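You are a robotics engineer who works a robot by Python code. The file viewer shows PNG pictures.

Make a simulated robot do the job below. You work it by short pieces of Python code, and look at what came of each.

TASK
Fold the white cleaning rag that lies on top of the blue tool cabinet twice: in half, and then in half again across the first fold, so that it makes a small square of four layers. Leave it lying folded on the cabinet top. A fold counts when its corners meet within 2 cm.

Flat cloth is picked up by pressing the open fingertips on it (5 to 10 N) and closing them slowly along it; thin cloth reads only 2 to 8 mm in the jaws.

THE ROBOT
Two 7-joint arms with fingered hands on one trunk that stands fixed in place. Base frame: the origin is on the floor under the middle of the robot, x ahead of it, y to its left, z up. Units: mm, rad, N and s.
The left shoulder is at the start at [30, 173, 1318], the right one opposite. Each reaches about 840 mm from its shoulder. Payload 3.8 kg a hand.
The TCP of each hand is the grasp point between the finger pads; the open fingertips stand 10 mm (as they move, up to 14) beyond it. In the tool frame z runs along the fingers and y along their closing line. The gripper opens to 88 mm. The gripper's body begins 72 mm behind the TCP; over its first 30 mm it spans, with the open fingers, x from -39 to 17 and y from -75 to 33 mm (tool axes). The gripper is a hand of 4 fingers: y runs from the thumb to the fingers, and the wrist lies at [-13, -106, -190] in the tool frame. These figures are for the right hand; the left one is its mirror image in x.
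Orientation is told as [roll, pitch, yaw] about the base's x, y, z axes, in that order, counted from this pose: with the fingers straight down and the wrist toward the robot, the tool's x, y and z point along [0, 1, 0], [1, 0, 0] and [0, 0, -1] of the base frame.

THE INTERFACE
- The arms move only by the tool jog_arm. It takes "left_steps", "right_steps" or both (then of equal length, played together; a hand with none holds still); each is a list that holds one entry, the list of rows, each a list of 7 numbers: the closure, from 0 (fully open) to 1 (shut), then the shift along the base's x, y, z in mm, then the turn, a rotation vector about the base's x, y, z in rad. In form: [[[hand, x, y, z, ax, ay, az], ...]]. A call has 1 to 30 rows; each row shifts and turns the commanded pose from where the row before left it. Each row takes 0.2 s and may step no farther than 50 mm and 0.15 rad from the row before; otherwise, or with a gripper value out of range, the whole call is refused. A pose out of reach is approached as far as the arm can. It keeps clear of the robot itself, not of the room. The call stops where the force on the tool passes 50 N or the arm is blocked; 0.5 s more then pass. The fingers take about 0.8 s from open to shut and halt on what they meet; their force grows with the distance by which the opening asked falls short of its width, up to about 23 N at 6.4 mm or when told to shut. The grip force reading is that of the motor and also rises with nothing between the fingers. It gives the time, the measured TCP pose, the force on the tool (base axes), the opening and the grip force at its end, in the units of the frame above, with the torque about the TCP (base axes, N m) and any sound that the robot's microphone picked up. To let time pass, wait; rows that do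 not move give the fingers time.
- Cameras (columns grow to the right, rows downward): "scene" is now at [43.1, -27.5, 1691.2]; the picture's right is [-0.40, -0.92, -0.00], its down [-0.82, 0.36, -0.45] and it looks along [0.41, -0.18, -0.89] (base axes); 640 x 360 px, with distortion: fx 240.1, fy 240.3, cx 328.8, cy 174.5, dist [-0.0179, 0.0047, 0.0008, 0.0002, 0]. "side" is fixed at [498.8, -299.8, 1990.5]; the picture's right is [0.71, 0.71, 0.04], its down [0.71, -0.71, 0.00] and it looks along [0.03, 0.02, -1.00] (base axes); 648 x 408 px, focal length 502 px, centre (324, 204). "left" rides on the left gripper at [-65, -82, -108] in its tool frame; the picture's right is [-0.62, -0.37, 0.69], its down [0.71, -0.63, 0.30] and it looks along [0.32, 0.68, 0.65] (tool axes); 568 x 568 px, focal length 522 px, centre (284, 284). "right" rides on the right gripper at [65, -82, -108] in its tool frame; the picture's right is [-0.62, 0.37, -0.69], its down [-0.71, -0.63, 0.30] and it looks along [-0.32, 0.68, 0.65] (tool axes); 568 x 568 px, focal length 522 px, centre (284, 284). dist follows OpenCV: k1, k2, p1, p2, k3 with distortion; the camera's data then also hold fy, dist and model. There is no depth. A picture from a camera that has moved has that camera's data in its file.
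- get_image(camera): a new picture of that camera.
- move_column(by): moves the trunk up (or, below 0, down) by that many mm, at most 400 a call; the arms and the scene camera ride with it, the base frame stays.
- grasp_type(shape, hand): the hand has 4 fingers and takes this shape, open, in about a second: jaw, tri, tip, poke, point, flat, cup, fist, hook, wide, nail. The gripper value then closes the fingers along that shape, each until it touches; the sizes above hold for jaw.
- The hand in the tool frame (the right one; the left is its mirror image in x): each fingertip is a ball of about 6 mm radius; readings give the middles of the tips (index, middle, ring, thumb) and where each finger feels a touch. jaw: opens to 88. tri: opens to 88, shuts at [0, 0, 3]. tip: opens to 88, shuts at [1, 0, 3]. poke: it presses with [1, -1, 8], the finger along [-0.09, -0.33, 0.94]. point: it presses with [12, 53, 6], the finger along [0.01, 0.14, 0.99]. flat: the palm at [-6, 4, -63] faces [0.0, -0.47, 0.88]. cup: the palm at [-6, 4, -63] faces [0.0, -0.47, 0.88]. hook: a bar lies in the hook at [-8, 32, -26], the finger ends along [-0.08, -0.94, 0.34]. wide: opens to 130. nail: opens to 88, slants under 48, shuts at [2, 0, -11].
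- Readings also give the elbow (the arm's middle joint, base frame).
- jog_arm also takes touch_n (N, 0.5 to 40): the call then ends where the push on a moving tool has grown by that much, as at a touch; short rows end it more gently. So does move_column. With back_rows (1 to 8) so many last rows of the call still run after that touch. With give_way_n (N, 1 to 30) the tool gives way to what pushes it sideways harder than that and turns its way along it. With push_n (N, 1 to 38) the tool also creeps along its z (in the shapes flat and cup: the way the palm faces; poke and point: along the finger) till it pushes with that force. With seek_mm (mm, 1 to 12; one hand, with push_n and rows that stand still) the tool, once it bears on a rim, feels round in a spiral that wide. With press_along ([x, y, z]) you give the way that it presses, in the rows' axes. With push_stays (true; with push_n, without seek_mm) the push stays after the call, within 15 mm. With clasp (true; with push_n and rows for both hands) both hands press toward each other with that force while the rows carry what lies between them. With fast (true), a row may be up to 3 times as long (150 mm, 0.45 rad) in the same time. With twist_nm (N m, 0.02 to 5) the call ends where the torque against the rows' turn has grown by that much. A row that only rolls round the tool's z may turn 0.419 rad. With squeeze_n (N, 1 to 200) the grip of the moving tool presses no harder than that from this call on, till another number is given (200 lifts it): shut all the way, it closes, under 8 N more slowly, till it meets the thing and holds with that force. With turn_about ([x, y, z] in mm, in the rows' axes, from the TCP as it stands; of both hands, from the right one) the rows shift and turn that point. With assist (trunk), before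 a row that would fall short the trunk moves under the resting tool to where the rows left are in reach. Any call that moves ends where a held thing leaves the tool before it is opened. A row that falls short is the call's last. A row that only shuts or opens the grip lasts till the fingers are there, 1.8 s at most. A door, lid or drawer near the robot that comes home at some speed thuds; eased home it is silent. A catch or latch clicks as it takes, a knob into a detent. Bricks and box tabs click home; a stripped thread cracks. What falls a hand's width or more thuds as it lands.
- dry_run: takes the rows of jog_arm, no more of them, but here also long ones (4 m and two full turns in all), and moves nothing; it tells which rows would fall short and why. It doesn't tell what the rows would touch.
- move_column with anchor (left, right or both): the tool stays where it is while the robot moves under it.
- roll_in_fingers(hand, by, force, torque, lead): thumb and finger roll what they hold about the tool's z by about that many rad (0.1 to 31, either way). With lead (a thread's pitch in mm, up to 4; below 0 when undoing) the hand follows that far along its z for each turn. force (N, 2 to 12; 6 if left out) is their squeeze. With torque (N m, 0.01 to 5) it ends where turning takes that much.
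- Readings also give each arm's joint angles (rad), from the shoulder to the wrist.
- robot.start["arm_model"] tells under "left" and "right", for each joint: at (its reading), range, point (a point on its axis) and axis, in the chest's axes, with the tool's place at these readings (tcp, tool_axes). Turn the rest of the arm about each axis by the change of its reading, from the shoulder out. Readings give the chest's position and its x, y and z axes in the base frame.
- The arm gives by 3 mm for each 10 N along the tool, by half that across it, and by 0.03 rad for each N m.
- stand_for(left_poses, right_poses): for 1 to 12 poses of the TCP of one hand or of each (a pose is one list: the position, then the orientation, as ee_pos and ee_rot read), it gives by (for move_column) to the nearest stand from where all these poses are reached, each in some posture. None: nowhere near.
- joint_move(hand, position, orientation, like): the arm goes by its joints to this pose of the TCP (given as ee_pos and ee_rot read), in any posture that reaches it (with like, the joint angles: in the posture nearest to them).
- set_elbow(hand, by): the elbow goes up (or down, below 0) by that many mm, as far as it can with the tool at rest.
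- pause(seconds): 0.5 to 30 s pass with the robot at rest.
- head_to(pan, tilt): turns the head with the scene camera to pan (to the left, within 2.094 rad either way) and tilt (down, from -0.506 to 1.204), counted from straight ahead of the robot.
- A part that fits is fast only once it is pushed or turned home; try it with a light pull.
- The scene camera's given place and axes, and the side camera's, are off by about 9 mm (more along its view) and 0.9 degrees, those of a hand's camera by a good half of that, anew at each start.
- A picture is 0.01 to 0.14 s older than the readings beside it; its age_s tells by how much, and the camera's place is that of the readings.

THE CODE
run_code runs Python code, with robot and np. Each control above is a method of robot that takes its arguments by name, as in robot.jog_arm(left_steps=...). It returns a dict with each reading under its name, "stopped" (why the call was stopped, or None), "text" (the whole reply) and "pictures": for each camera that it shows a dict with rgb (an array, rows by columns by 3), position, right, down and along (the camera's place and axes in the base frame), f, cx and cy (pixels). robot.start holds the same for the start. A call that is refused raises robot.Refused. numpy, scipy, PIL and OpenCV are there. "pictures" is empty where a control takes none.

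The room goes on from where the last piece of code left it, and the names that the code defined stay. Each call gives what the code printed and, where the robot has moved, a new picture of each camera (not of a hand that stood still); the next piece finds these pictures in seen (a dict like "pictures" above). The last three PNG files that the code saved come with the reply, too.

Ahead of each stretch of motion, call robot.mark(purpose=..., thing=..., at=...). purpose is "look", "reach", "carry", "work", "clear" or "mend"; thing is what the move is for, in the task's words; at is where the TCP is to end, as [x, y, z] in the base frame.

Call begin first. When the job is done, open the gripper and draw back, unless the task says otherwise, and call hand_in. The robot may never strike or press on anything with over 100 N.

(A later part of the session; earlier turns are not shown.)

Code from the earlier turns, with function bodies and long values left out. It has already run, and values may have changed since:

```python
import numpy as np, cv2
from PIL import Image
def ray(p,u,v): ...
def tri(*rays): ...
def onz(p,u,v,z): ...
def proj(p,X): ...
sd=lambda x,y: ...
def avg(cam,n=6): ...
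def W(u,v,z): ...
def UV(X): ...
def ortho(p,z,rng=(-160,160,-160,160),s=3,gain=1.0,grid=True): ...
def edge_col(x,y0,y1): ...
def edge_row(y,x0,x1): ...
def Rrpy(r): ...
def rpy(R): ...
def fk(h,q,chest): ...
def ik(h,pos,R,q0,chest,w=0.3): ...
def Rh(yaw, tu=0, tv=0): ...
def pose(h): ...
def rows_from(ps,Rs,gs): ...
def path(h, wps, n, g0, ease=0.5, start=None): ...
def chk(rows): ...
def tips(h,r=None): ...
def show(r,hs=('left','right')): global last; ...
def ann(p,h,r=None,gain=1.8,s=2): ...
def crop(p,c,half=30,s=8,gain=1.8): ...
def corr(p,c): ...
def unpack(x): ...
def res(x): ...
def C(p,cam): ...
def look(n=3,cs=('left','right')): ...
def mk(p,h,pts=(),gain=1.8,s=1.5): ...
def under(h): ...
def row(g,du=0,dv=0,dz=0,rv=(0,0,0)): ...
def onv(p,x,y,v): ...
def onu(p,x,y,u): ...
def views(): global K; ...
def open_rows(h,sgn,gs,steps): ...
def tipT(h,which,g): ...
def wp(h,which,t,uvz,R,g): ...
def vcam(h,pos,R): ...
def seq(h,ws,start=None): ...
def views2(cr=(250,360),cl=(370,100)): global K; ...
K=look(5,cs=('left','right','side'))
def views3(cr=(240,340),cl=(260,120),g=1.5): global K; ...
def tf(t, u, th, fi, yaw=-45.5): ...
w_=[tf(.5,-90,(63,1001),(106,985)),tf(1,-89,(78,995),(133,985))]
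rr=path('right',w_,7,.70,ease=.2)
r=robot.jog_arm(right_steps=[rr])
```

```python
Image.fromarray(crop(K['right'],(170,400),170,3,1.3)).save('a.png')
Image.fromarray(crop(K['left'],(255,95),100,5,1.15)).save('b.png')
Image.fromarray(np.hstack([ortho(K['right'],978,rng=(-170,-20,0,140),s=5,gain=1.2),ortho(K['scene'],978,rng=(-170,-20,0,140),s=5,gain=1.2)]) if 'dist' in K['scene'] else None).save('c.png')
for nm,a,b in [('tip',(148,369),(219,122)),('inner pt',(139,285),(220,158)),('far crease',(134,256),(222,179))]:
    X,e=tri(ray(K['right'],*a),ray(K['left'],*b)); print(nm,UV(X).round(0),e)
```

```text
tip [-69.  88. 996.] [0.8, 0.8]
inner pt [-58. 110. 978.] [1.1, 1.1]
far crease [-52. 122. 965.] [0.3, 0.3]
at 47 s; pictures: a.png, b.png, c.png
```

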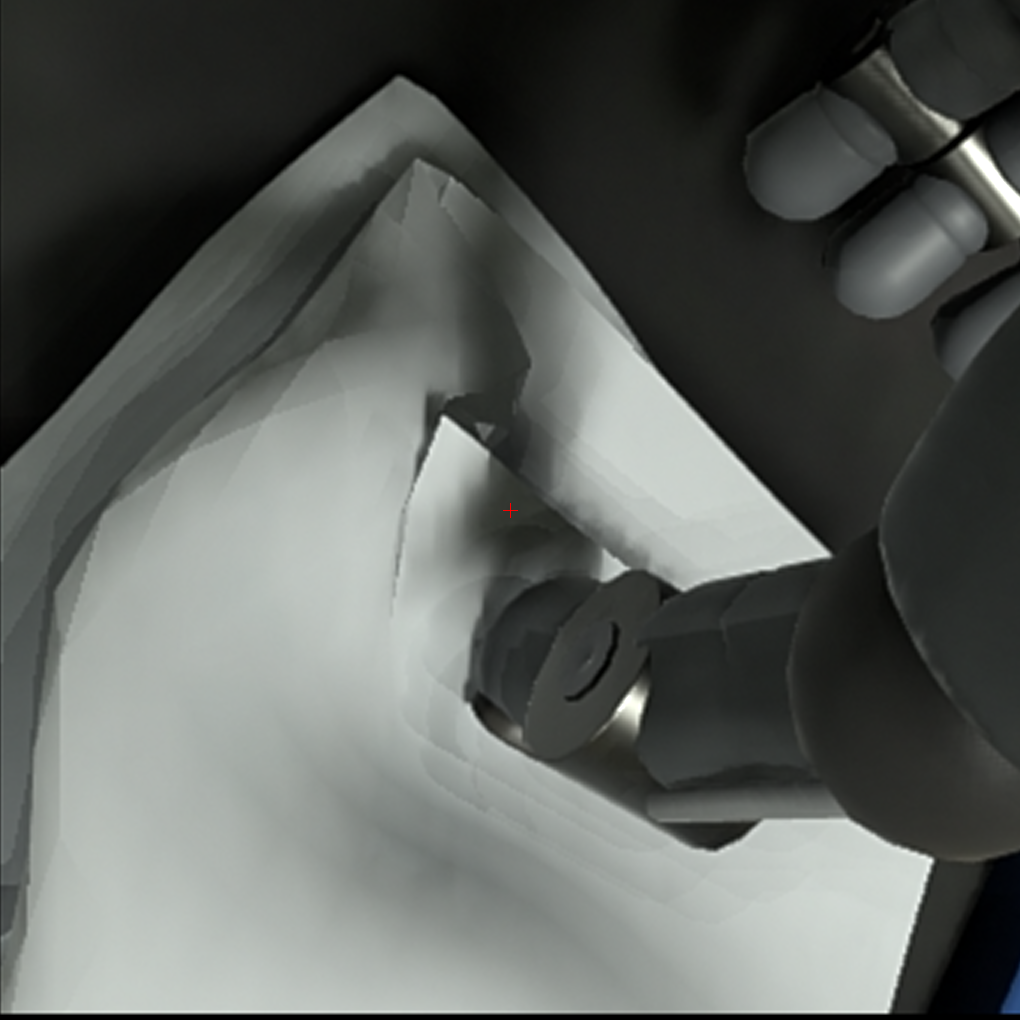

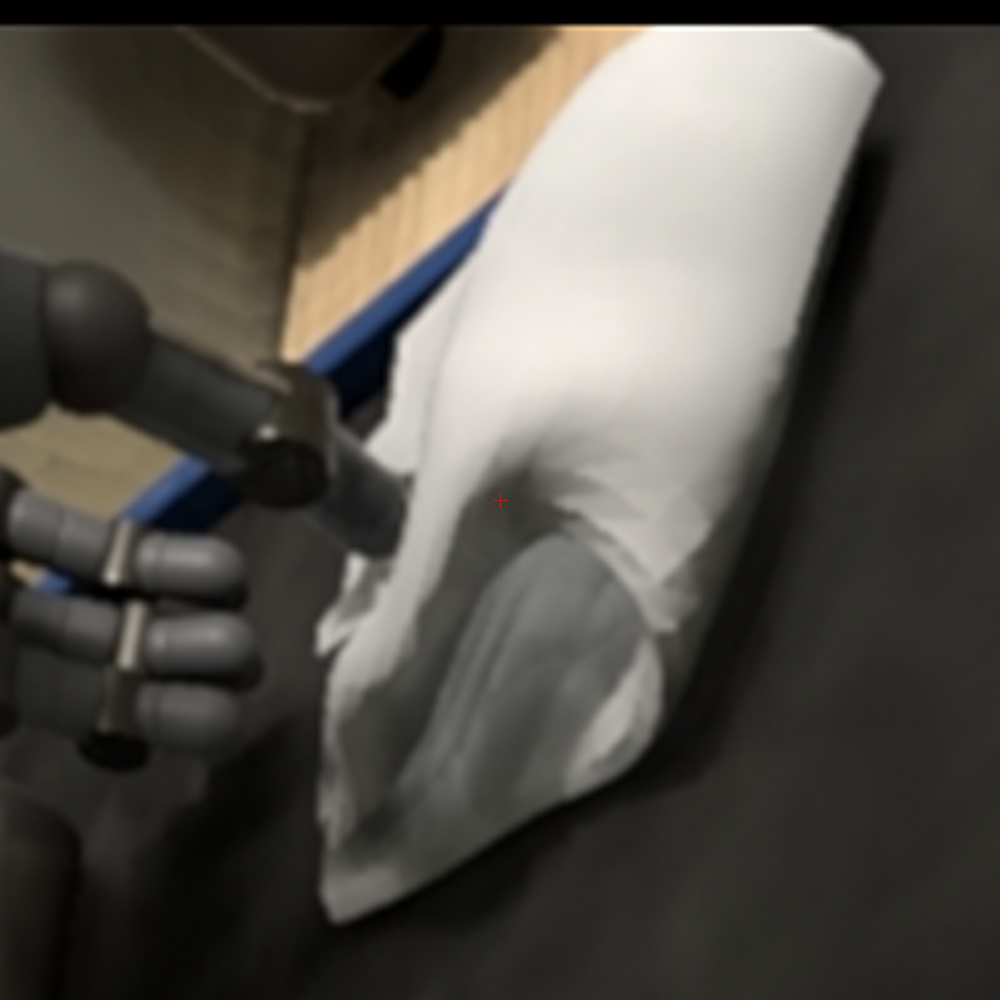

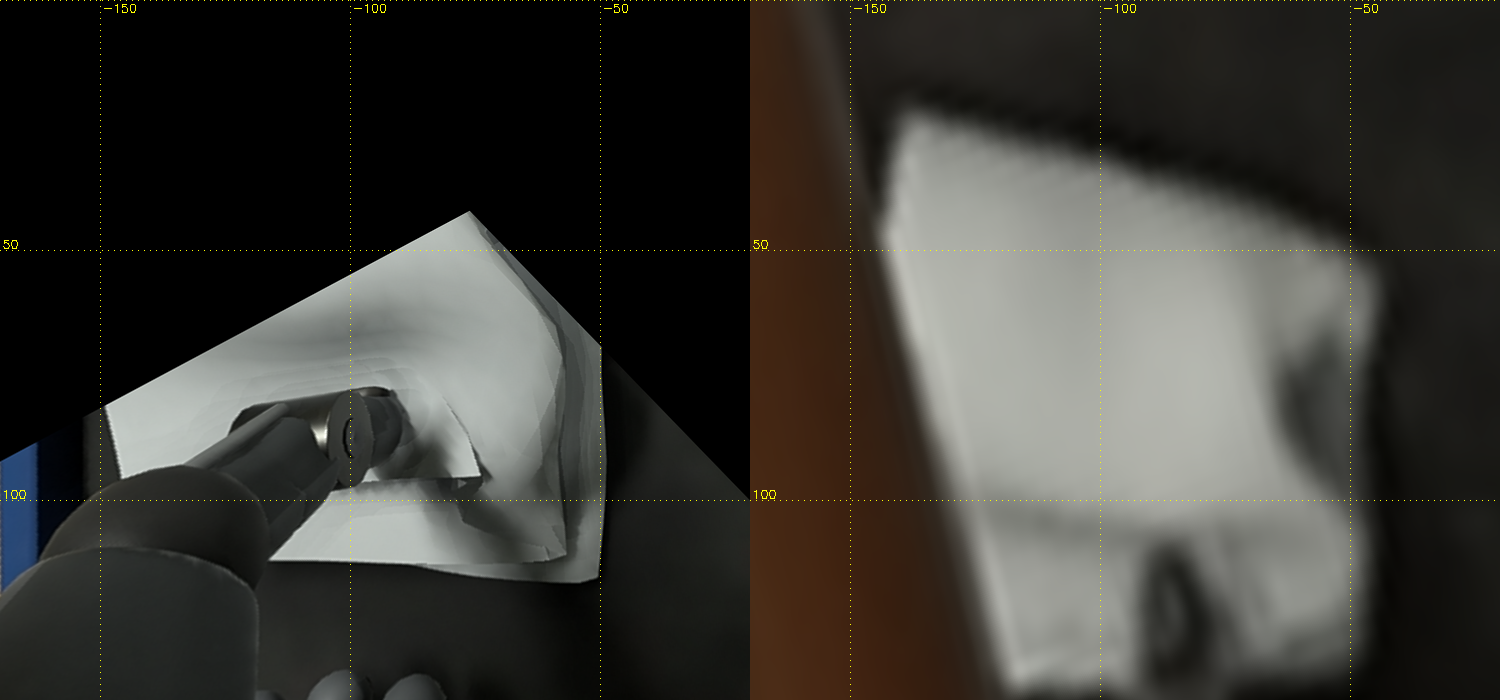

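```python
def onplane(pa,px,pb,q1,q2):
    o,d=ray(pa,*px); o2,d1=ray(pb,*q1); _,d2=ray(pb,*q2); n=np.cross(d1,d2)
    return UV(o+d*((o2-o)@n)/(d@n)).round(0)
for px in [(235,63),(248,47),(228,84),(234,80)]:
    print(px,'side',onplane(K['left'],px,K['right'],(310,517),(297,567)),'outer edge',onplane(K['left'],px,K['right'],(148,369),(212,420)),'inner edge',onplane(K['left'],px,K['right'],(215,351),(277,415)))
print([UV(onz(K['right'],310,517,z)).round(0) for z in (975,985,995)])
Image.fromarray(crop(K['right'],(300,500),68,7,2.2)).save('a.png')
Image.fromarray(crop(K['right'],(165,340),70,7,1.6)).save('b.png')
```

```text
(235, 63) side [-140.  100.  982.] outer edge [-137.   98.  984.] inner edge [-154.  113.  974.]
(248, 47) side [-144.   83.  984.] outer edge [-169.  104.  969.] inner edge [-186.  120.  959.]
(228, 84) side [-145.  128.  969.] outer edge [-111.   94.  989.] inner edge [-128.  111.  979.]
(234, 80) side [-149.  124.  966.] outer edge [-121.   97.  983.] inner edge [-139.  114.  972.]
[array([-148.,   96.,  975.]), array([-140.,   93.,  985.]), array([-131.,   89.,  995.])]
at 47 s; pictures: a.png, b.png
```

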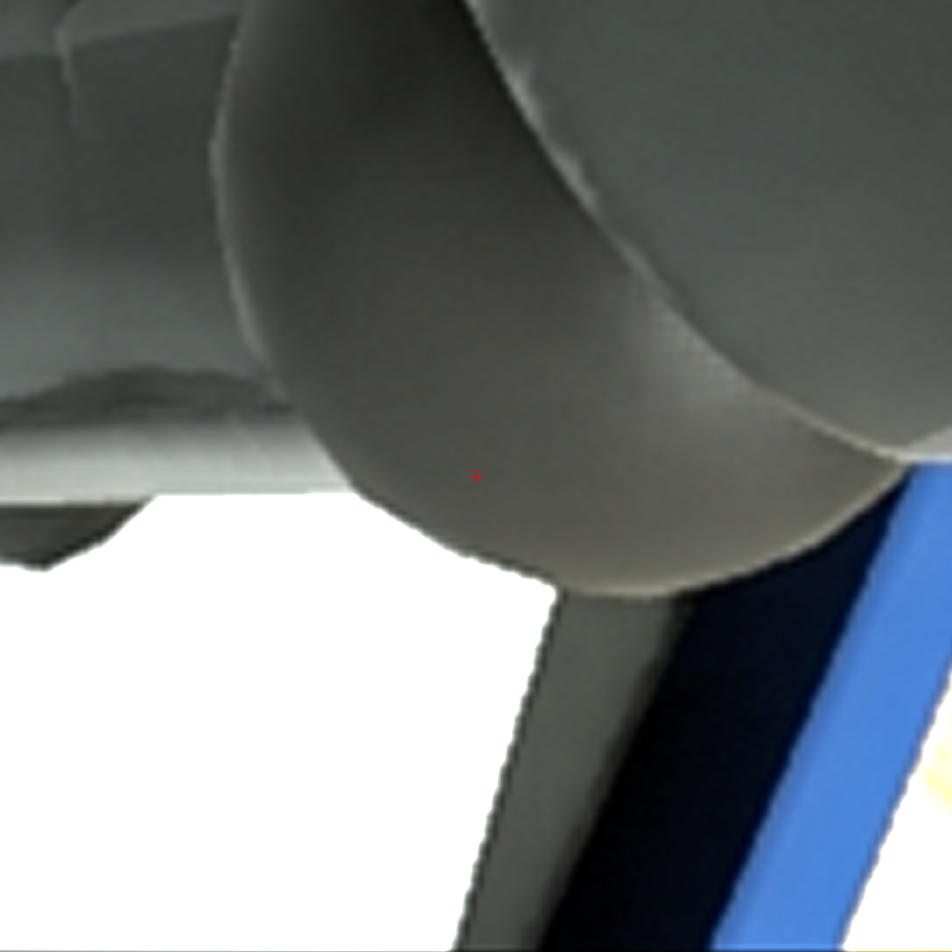

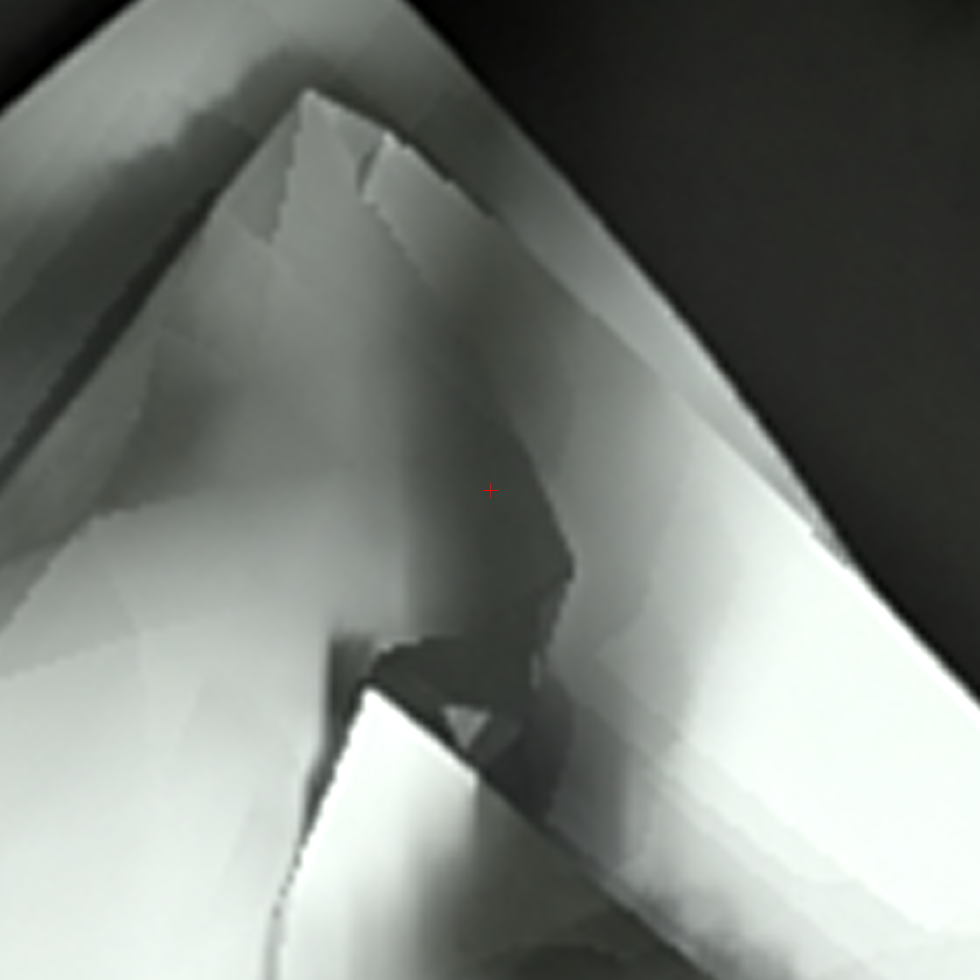

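```python
robot.mark(purpose='mend',thing='white cleaning rag',at=[float(x) for x in W(-100,102,1006)])
w_=[tf(.45,-91,(79,1008),(131,992)),tf(1,-100,(79,1016),(127,993))]
rr=path('right',w_,5,.50,ease=.2)
for x in rr: x[0]=.50
print(np.round(rr,2))
d=robot.dry_run(right_steps=[rr])['text']; print(d)
if d.startswith('every row'):
    r=robot.jog_arm(right_steps=[rr]); show(r,('right',)); views3(cl=(250,110))
```

```text
[[ 0.5  -0.85 -0.69  4.22  0.03  0.03  0.  ]
 [ 0.5  -1.53 -1.15  3.85  0.04  0.04  0.  ]
 [ 0.5  -2.18 -1.58  2.55  0.04  0.04  0.  ]
 [ 0.5  -2.88 -2.    1.82  0.04  0.04 -0.  ]
 [ 0.5  -2.96 -2.02  0.74  0.03  0.03  0.  ]]
every row is in reach
right fingertips at the last pose, as now bent (base frame): [[520.0, -480.0, 992.0], [510.0, -489.0, 992.0], [501.0, -500.0, 995.0], [480.0, -447.0, 1015.0]]
t 48.1 stopped None
right uvz [-100.3  103.3 1005.8] rot [ -0.1  24.2 -45.2] F [0.2, -0.4, -1.4] w 44.4 gf 0.0 q [0.115, 0.859, -0.742, 1.346, 0.312, 0.67, 0.017] elb [-126. -171. 1379.]
   tips [[-95.5, 127.3, 992.3], [-109.4, 127.7, 991.9], [-123.3, 129.3, 994.1], [-99.8, 76.1, 1015.5]]
at 48 s; pictures: scene, right, side, a.png, b.png, c.png
```

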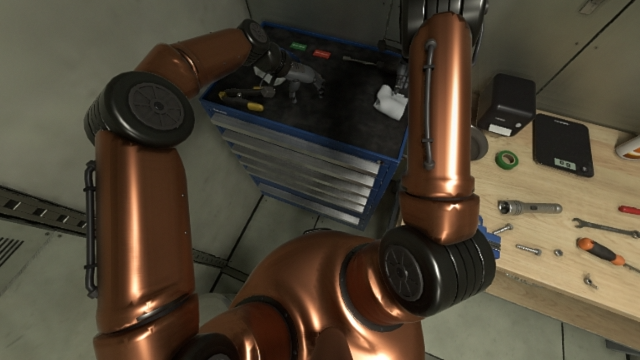

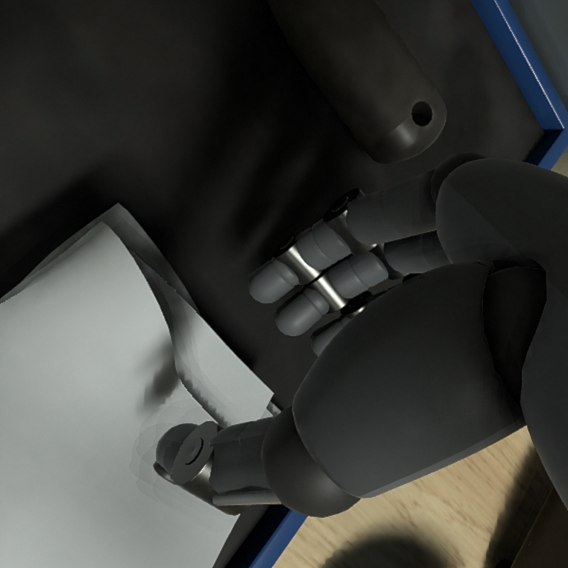

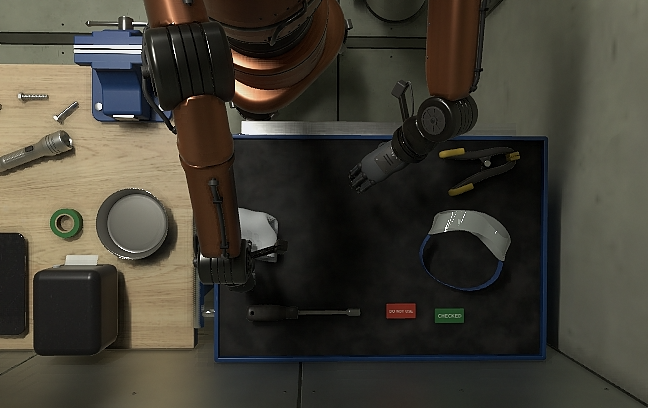

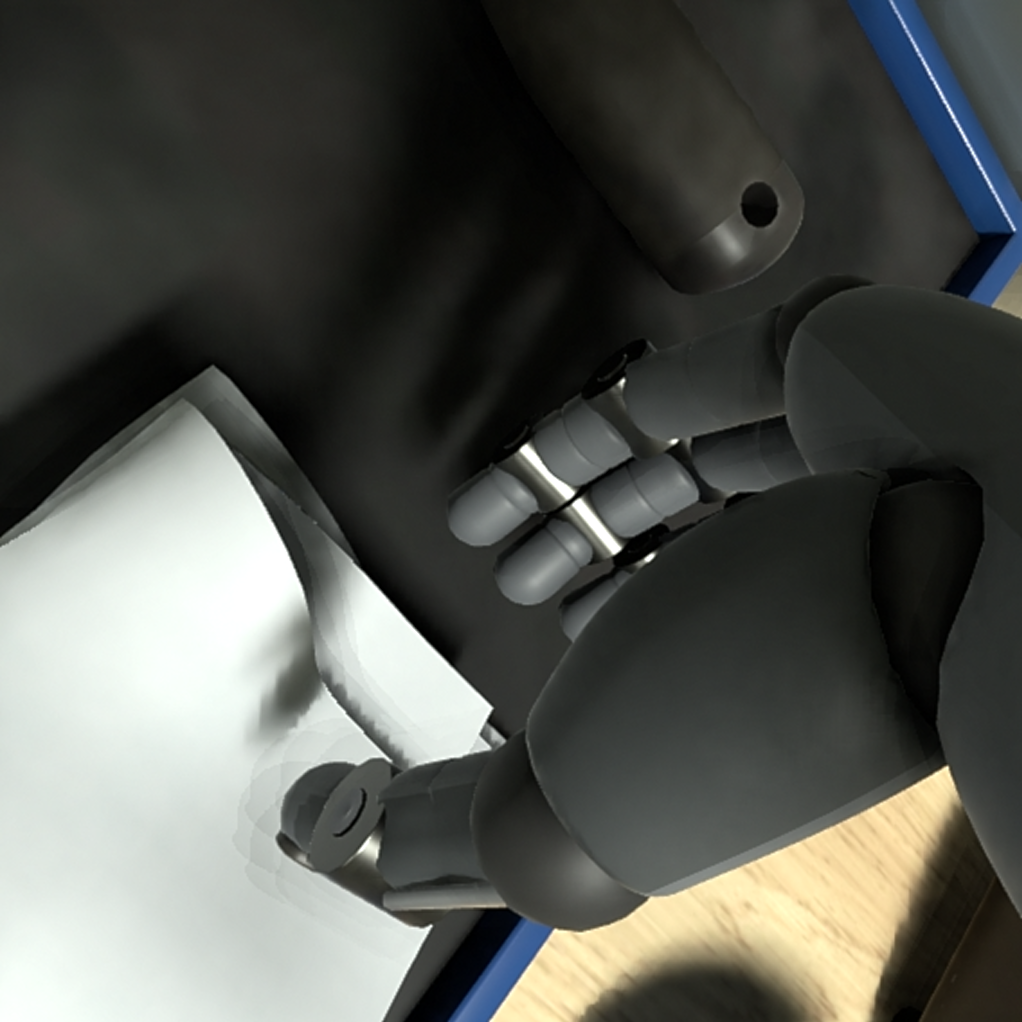

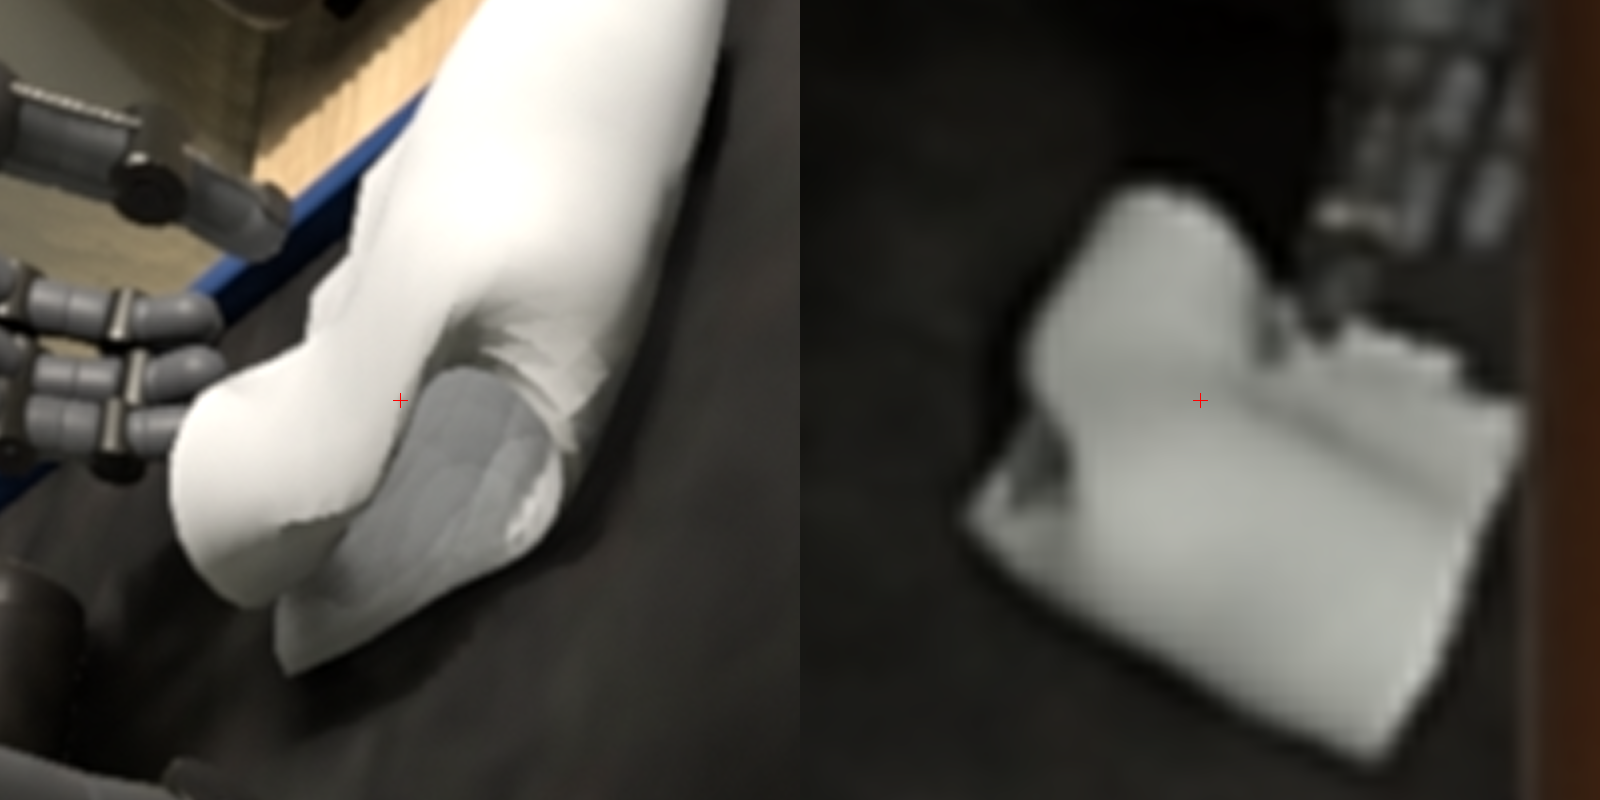

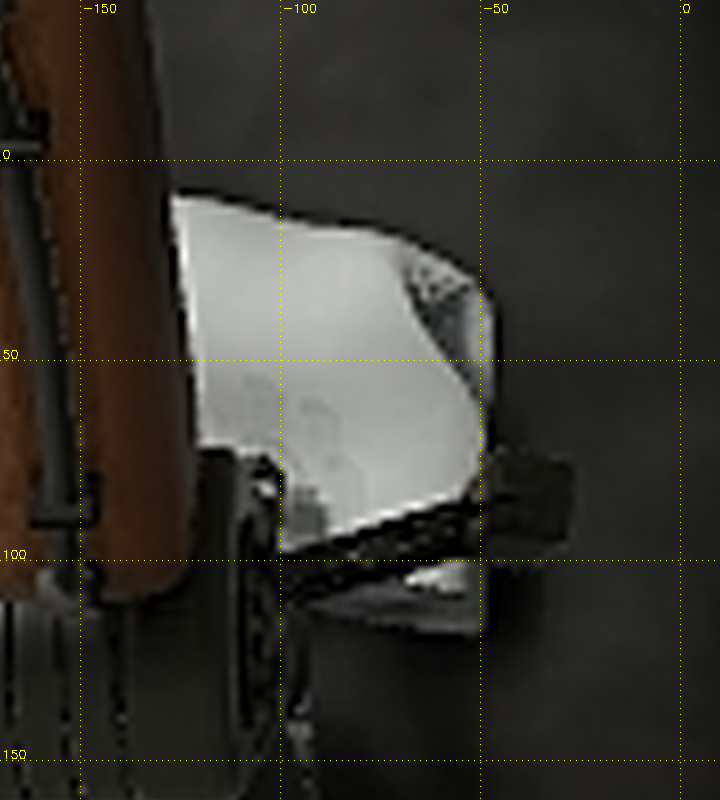

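```python
Image.fromarray(crop(K['right'],(200,340),170,3,1.15)).save('a.png')
Image.fromarray(crop(K['left'],(255,95),100,5,1.1)).save('b.png')
Image.fromarray(np.hstack([ortho(K['right'],976,rng=(-170,-20,0,140),s=5,gain=1.1),ortho(K['left'],976,rng=(-170,-20,0,140),s=5,gain=1.1)])).save('c.png')
for nm,a,b in [('far crease',(118,204),(222,179)),('B?',(272,393),(228,84)),('B?',(272,393),(237,74))]:
    X,e=tri(ray(K['right'],*a),ray(K['left'],*b)); print(nm,UV(X).round(0),e)
print('B',[UV(onz(K['right'],272,393,z)).round(0) for z in (974,978,982)])
print('A',onplane(K['left'],(241,54),K['right'],(239,516),(214,566)),onplane(K['left'],(241,54),K['right'],(181,378),(222,425)))
# outer edge: match right-picture points with the left picture's outline
Lout=np.array([(227,96),(215,101),(205,105),(197,111),(193,123),(193,137),(197,150),(204,158),(212,162),(219,160)],float)
Lo=np.vstack([np.linspace(Lout[i],Lout[i+1],10) for i in range(len(Lout)-1)])
for a in [(180,375),(174,350),(168,320),(150,280),(130,250),(115,230),(105,222)]:
    c=[tri(ray(K['right'],*a),ray(K['left'],*b)) for b in Lo]; i=np.argmin([x[1][0] for x in c]); print(a,UV(c[i][0]).round(0),c[i][1],Lo[i].round(0))
```

```text
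far crease [-50. 119. 967.] [0.3, 0.3]
B? [-127.  110.  980.] [0.0, 0.0]
B? [-134.  108.  974.] [4.6, 4.6]
B [array([-130.,  111.,  974.]), array([-128.,  110.,  978.]), array([-126.,  109.,  982.])]
A [-139.   88.  986.] [-140.   89.  985.]
(180, 375) [-94.  92. 994.] [0.1, 0.1] [222.  98.]
(174, 350) [ -85.   95. 1003.] [0.1, 0.1] [208. 104.]
(168, 320) [ -77.   98. 1008.] [0.1, 0.1] [198. 110.]
(150, 280) [ -68.  102. 1008.] [0.0, 0.0] [193. 125.]
(130, 250) [ -59.  104. 1005.] [0.0, 0.0] [193. 137.]
(115, 230) [-55. 110. 981.] [0.1, 0.1] [215. 161.]
(105, 222) [-51. 106. 996.] [0.0, 0.0] [201. 154.]
at 48 s; pictures: a.png, b.png, c.png
```

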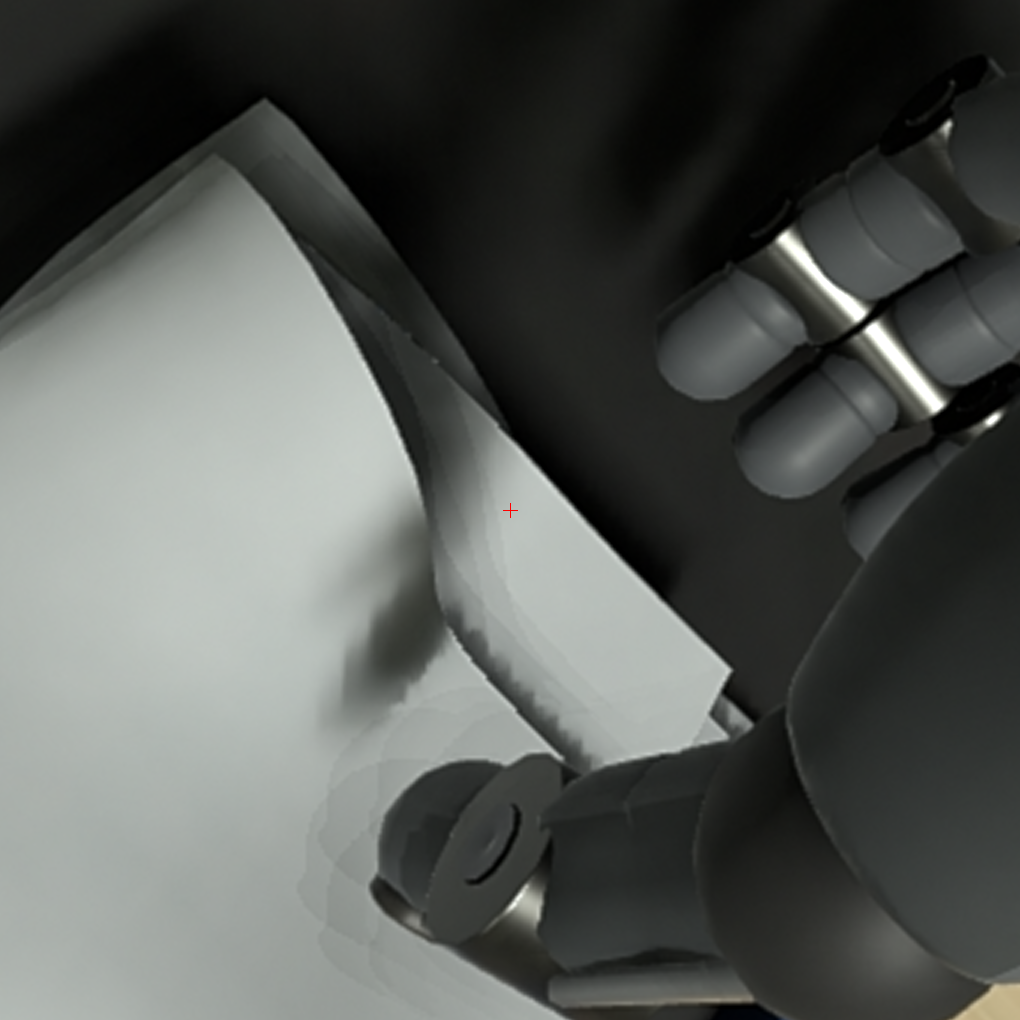

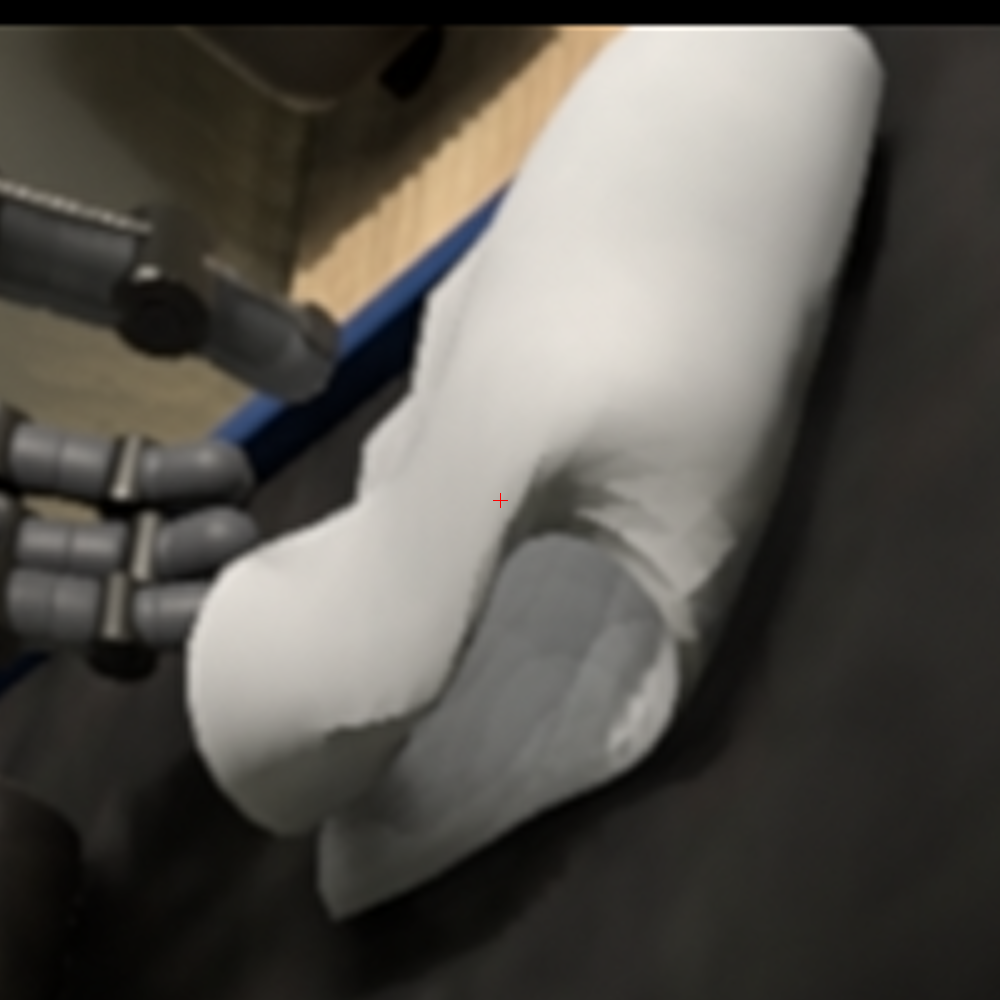

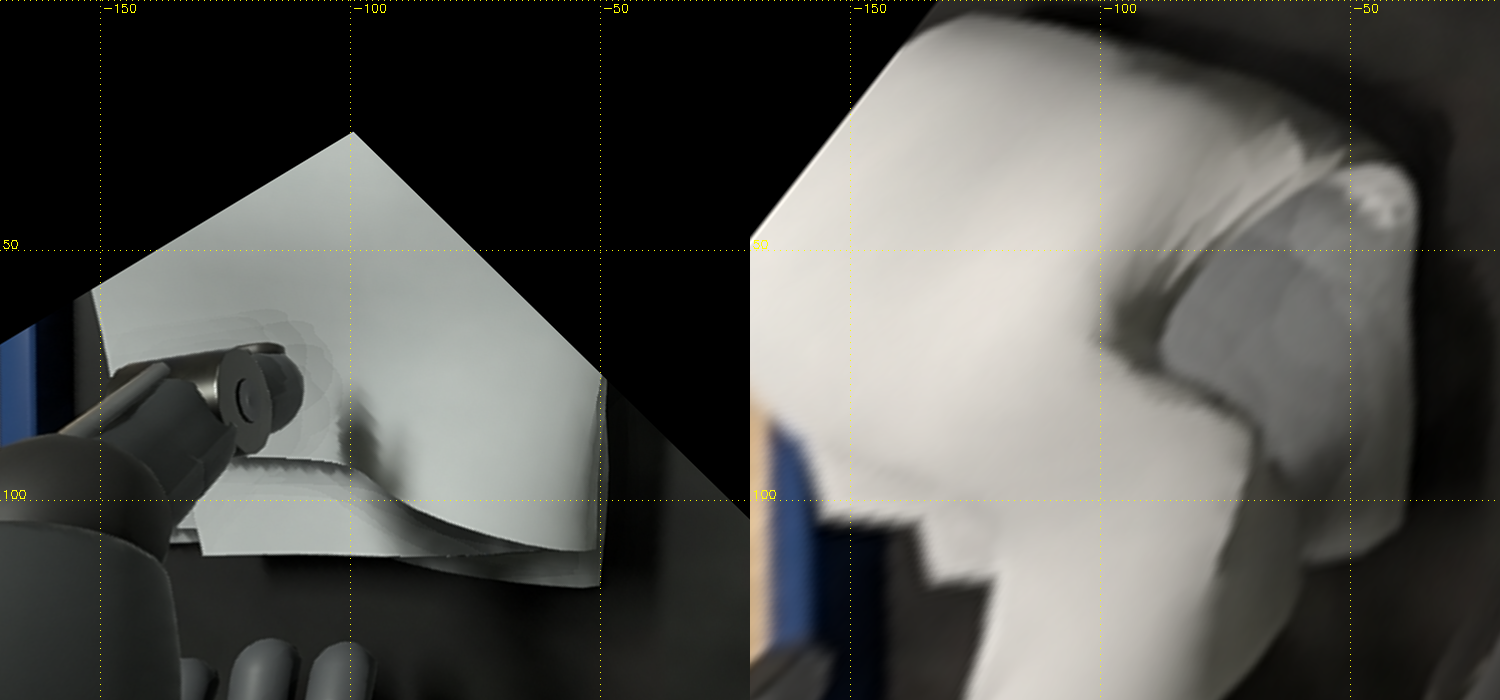

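```python
robot.mark(purpose='mend',thing='white cleaning rag',at=[float(x) for x in W(-73,64,1002)])
g=.5
rr=path('right',[wp('right','index',.4,(-72,118,990),Rh(-45,-3,29),g),wp('right','index',.7,(-68,100,986.5),Rh(-45,-4,33),g),wp('right','index',1,(-68,86,986),Rh(-45,-4,35),g)],9,g,ease=.3)
print(chk(rr))
d=robot.dry_run(right_steps=[rr])['text']; print(d)
if d.startswith('every row'):
    r=robot.jog_arm(right_steps=[rr]); show(r,('right',)); views3(cl=(250,110),g=1.3)
```

```text
(np.float64(7.7), np.float64(0.031))
every row is in reach
right fingertips at the last pose, as now bent (base frame): [[510.0, -431.0, 987.0], [500.0, -441.0, 986.0], [491.0, -452.0, 988.0], [472.0, -403.0, 1020.0]]
t 50.4 stopped None
right uvz [ -76.8   65.1 1004.3] rot [  4.9  35.  -42.5] F [0.3, -0.7, 0.3] w 43.9 gf 0.1 q [0.152, 0.866, -0.668, 1.307, 0.346, 0.86, 0.017] elb [-132. -167. 1374.]
   tips [[-70.8, 86.1, 986.9], [-84.6, 86.4, 985.4], [-98.6, 88.3, 986.3], [-77.3, 40.2, 1019.0]]
at 50 s; pictures: scene, right, side, a.png, b.png, c.png
```

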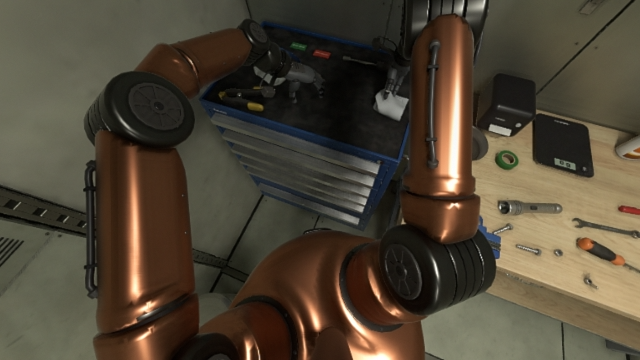

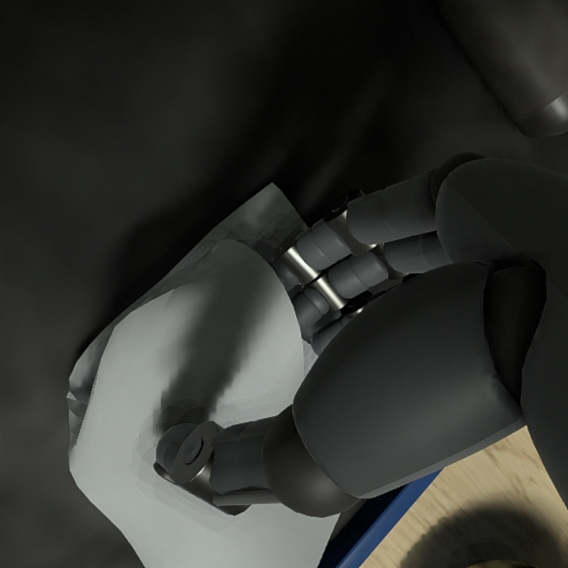

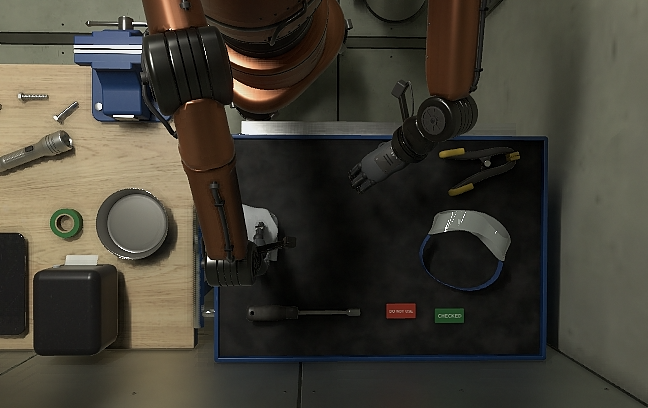

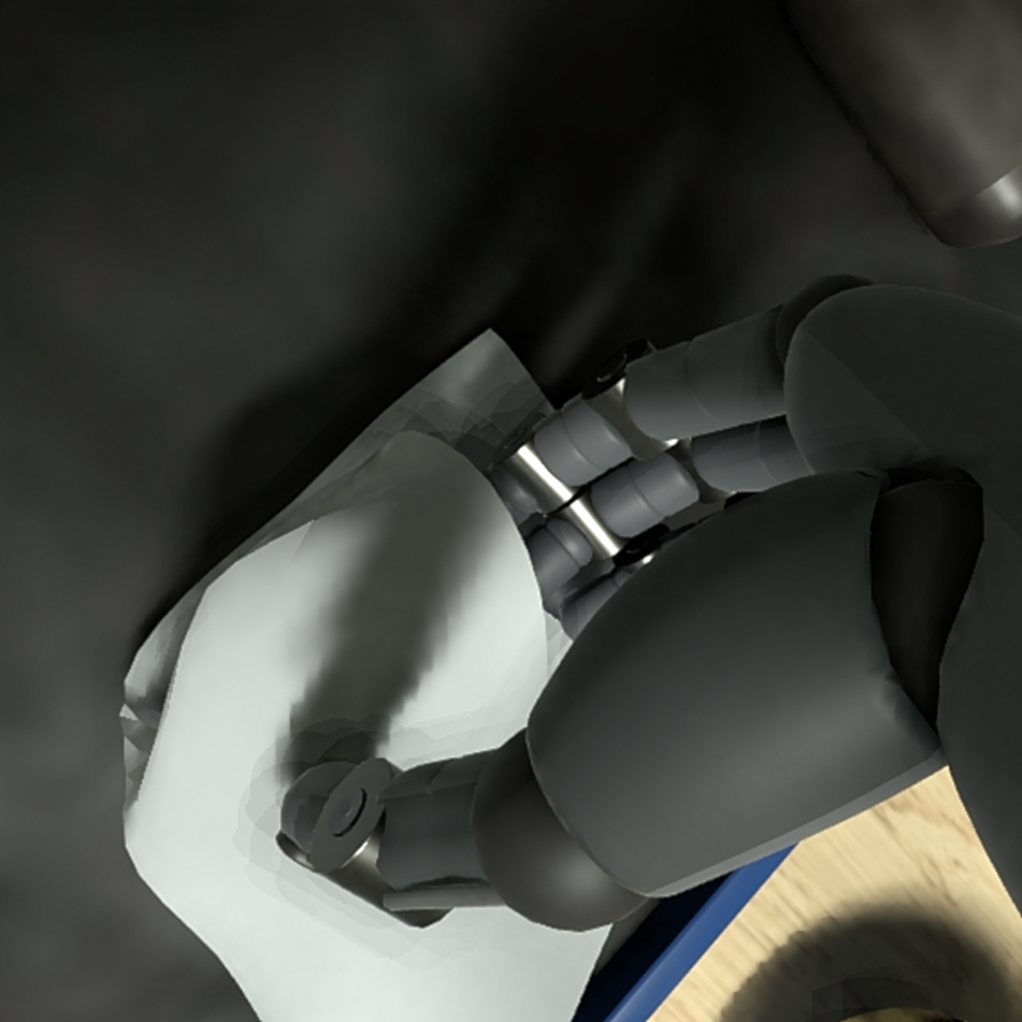

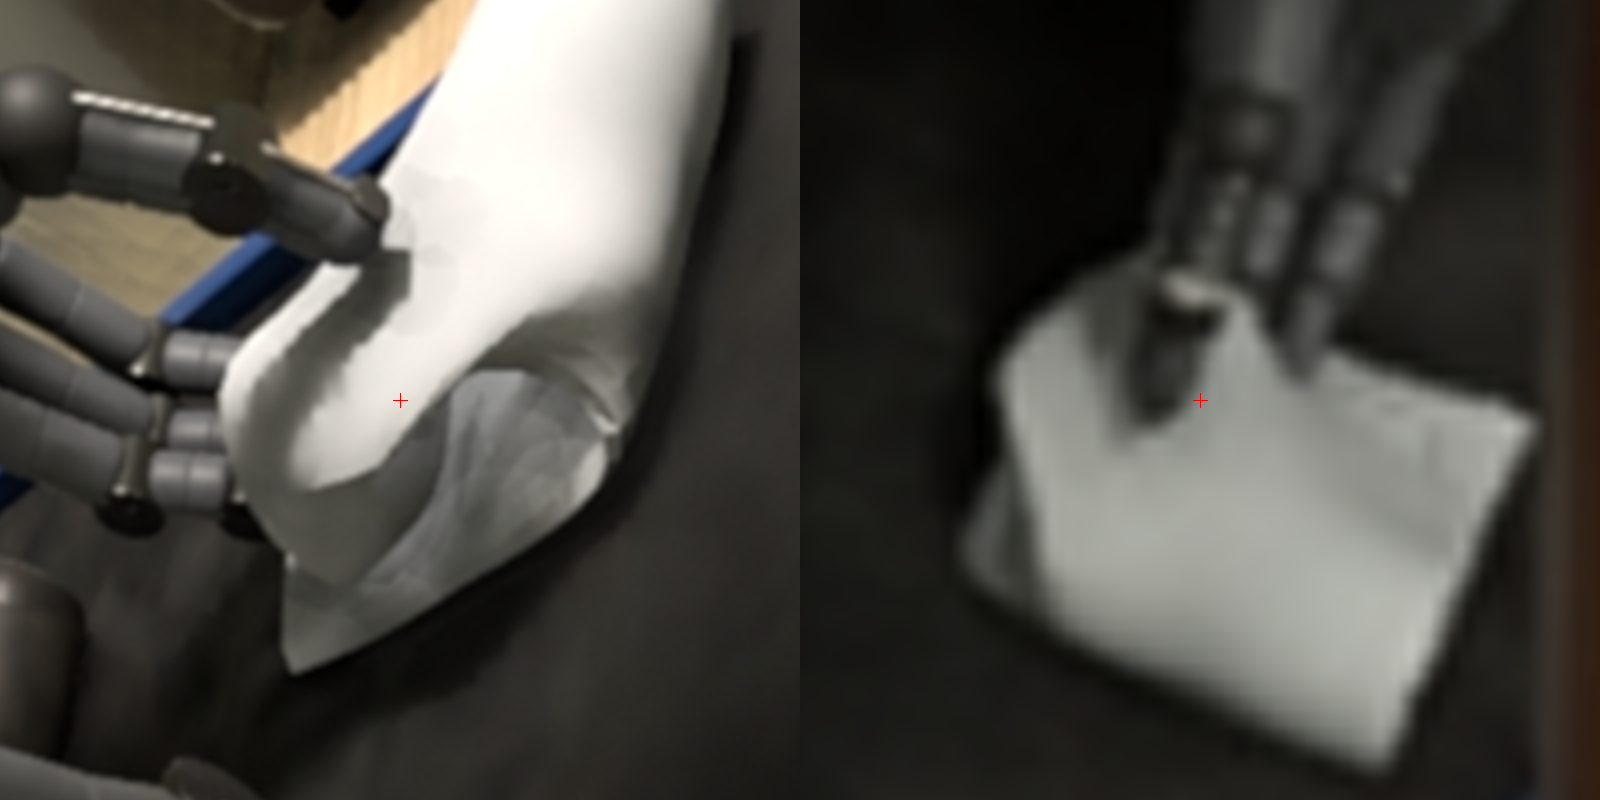

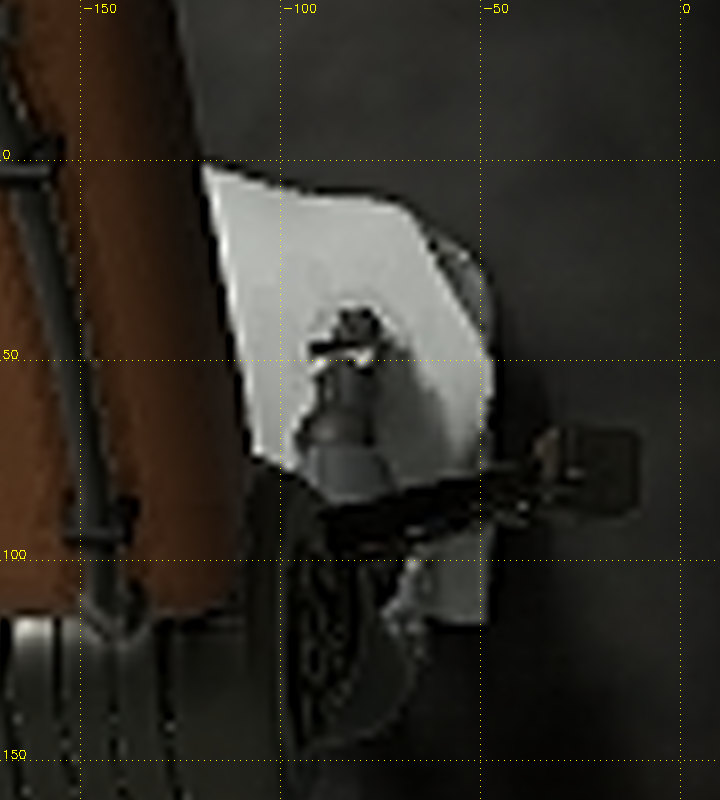

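```python
print('v5',UV(onz(K['left'],237.5,155,978)).round(0),'farcrease',UV(onz(K['left'],223,178,967)).round(0))
robot.mark(purpose='mend',thing='white cleaning rag',at=[float(x) for x in W(-95,83,1001)])
rr=[row(.5,0,0,-2),row(.5,-1,1,-1.3),row(.5,-3,3),row(.5,-3.5,3.5),row(.5,-3.5,3.5),row(.5,-2,2)]
r=robot.jog_arm(right_steps=[rr]); show(r,('right',)); views3(cl=(250,110),g=1.3)
```

```text
v5 [-51.  86. 978.] farcrease [-50. 118. 967.]
t 51.9 stopped None
right uvz [ -86.5   78.4 1001.8] rot [  4.9  35.  -42.3] F [-0.4, -0.3, 0.4] w 44.3 gf 0.1 q [0.199, 0.888, -0.658, 1.241, 0.349, 0.894, 0.0] elb [-139. -158. 1364.]
   tips [[-80.4, 99.4, 984.4], [-94.2, 99.8, 982.9], [-108.2, 101.8, 983.8], [-87.1, 53.5, 1016.4]]
at 52 s; pictures: scene, right, side, a.png, b.png, c.png
```

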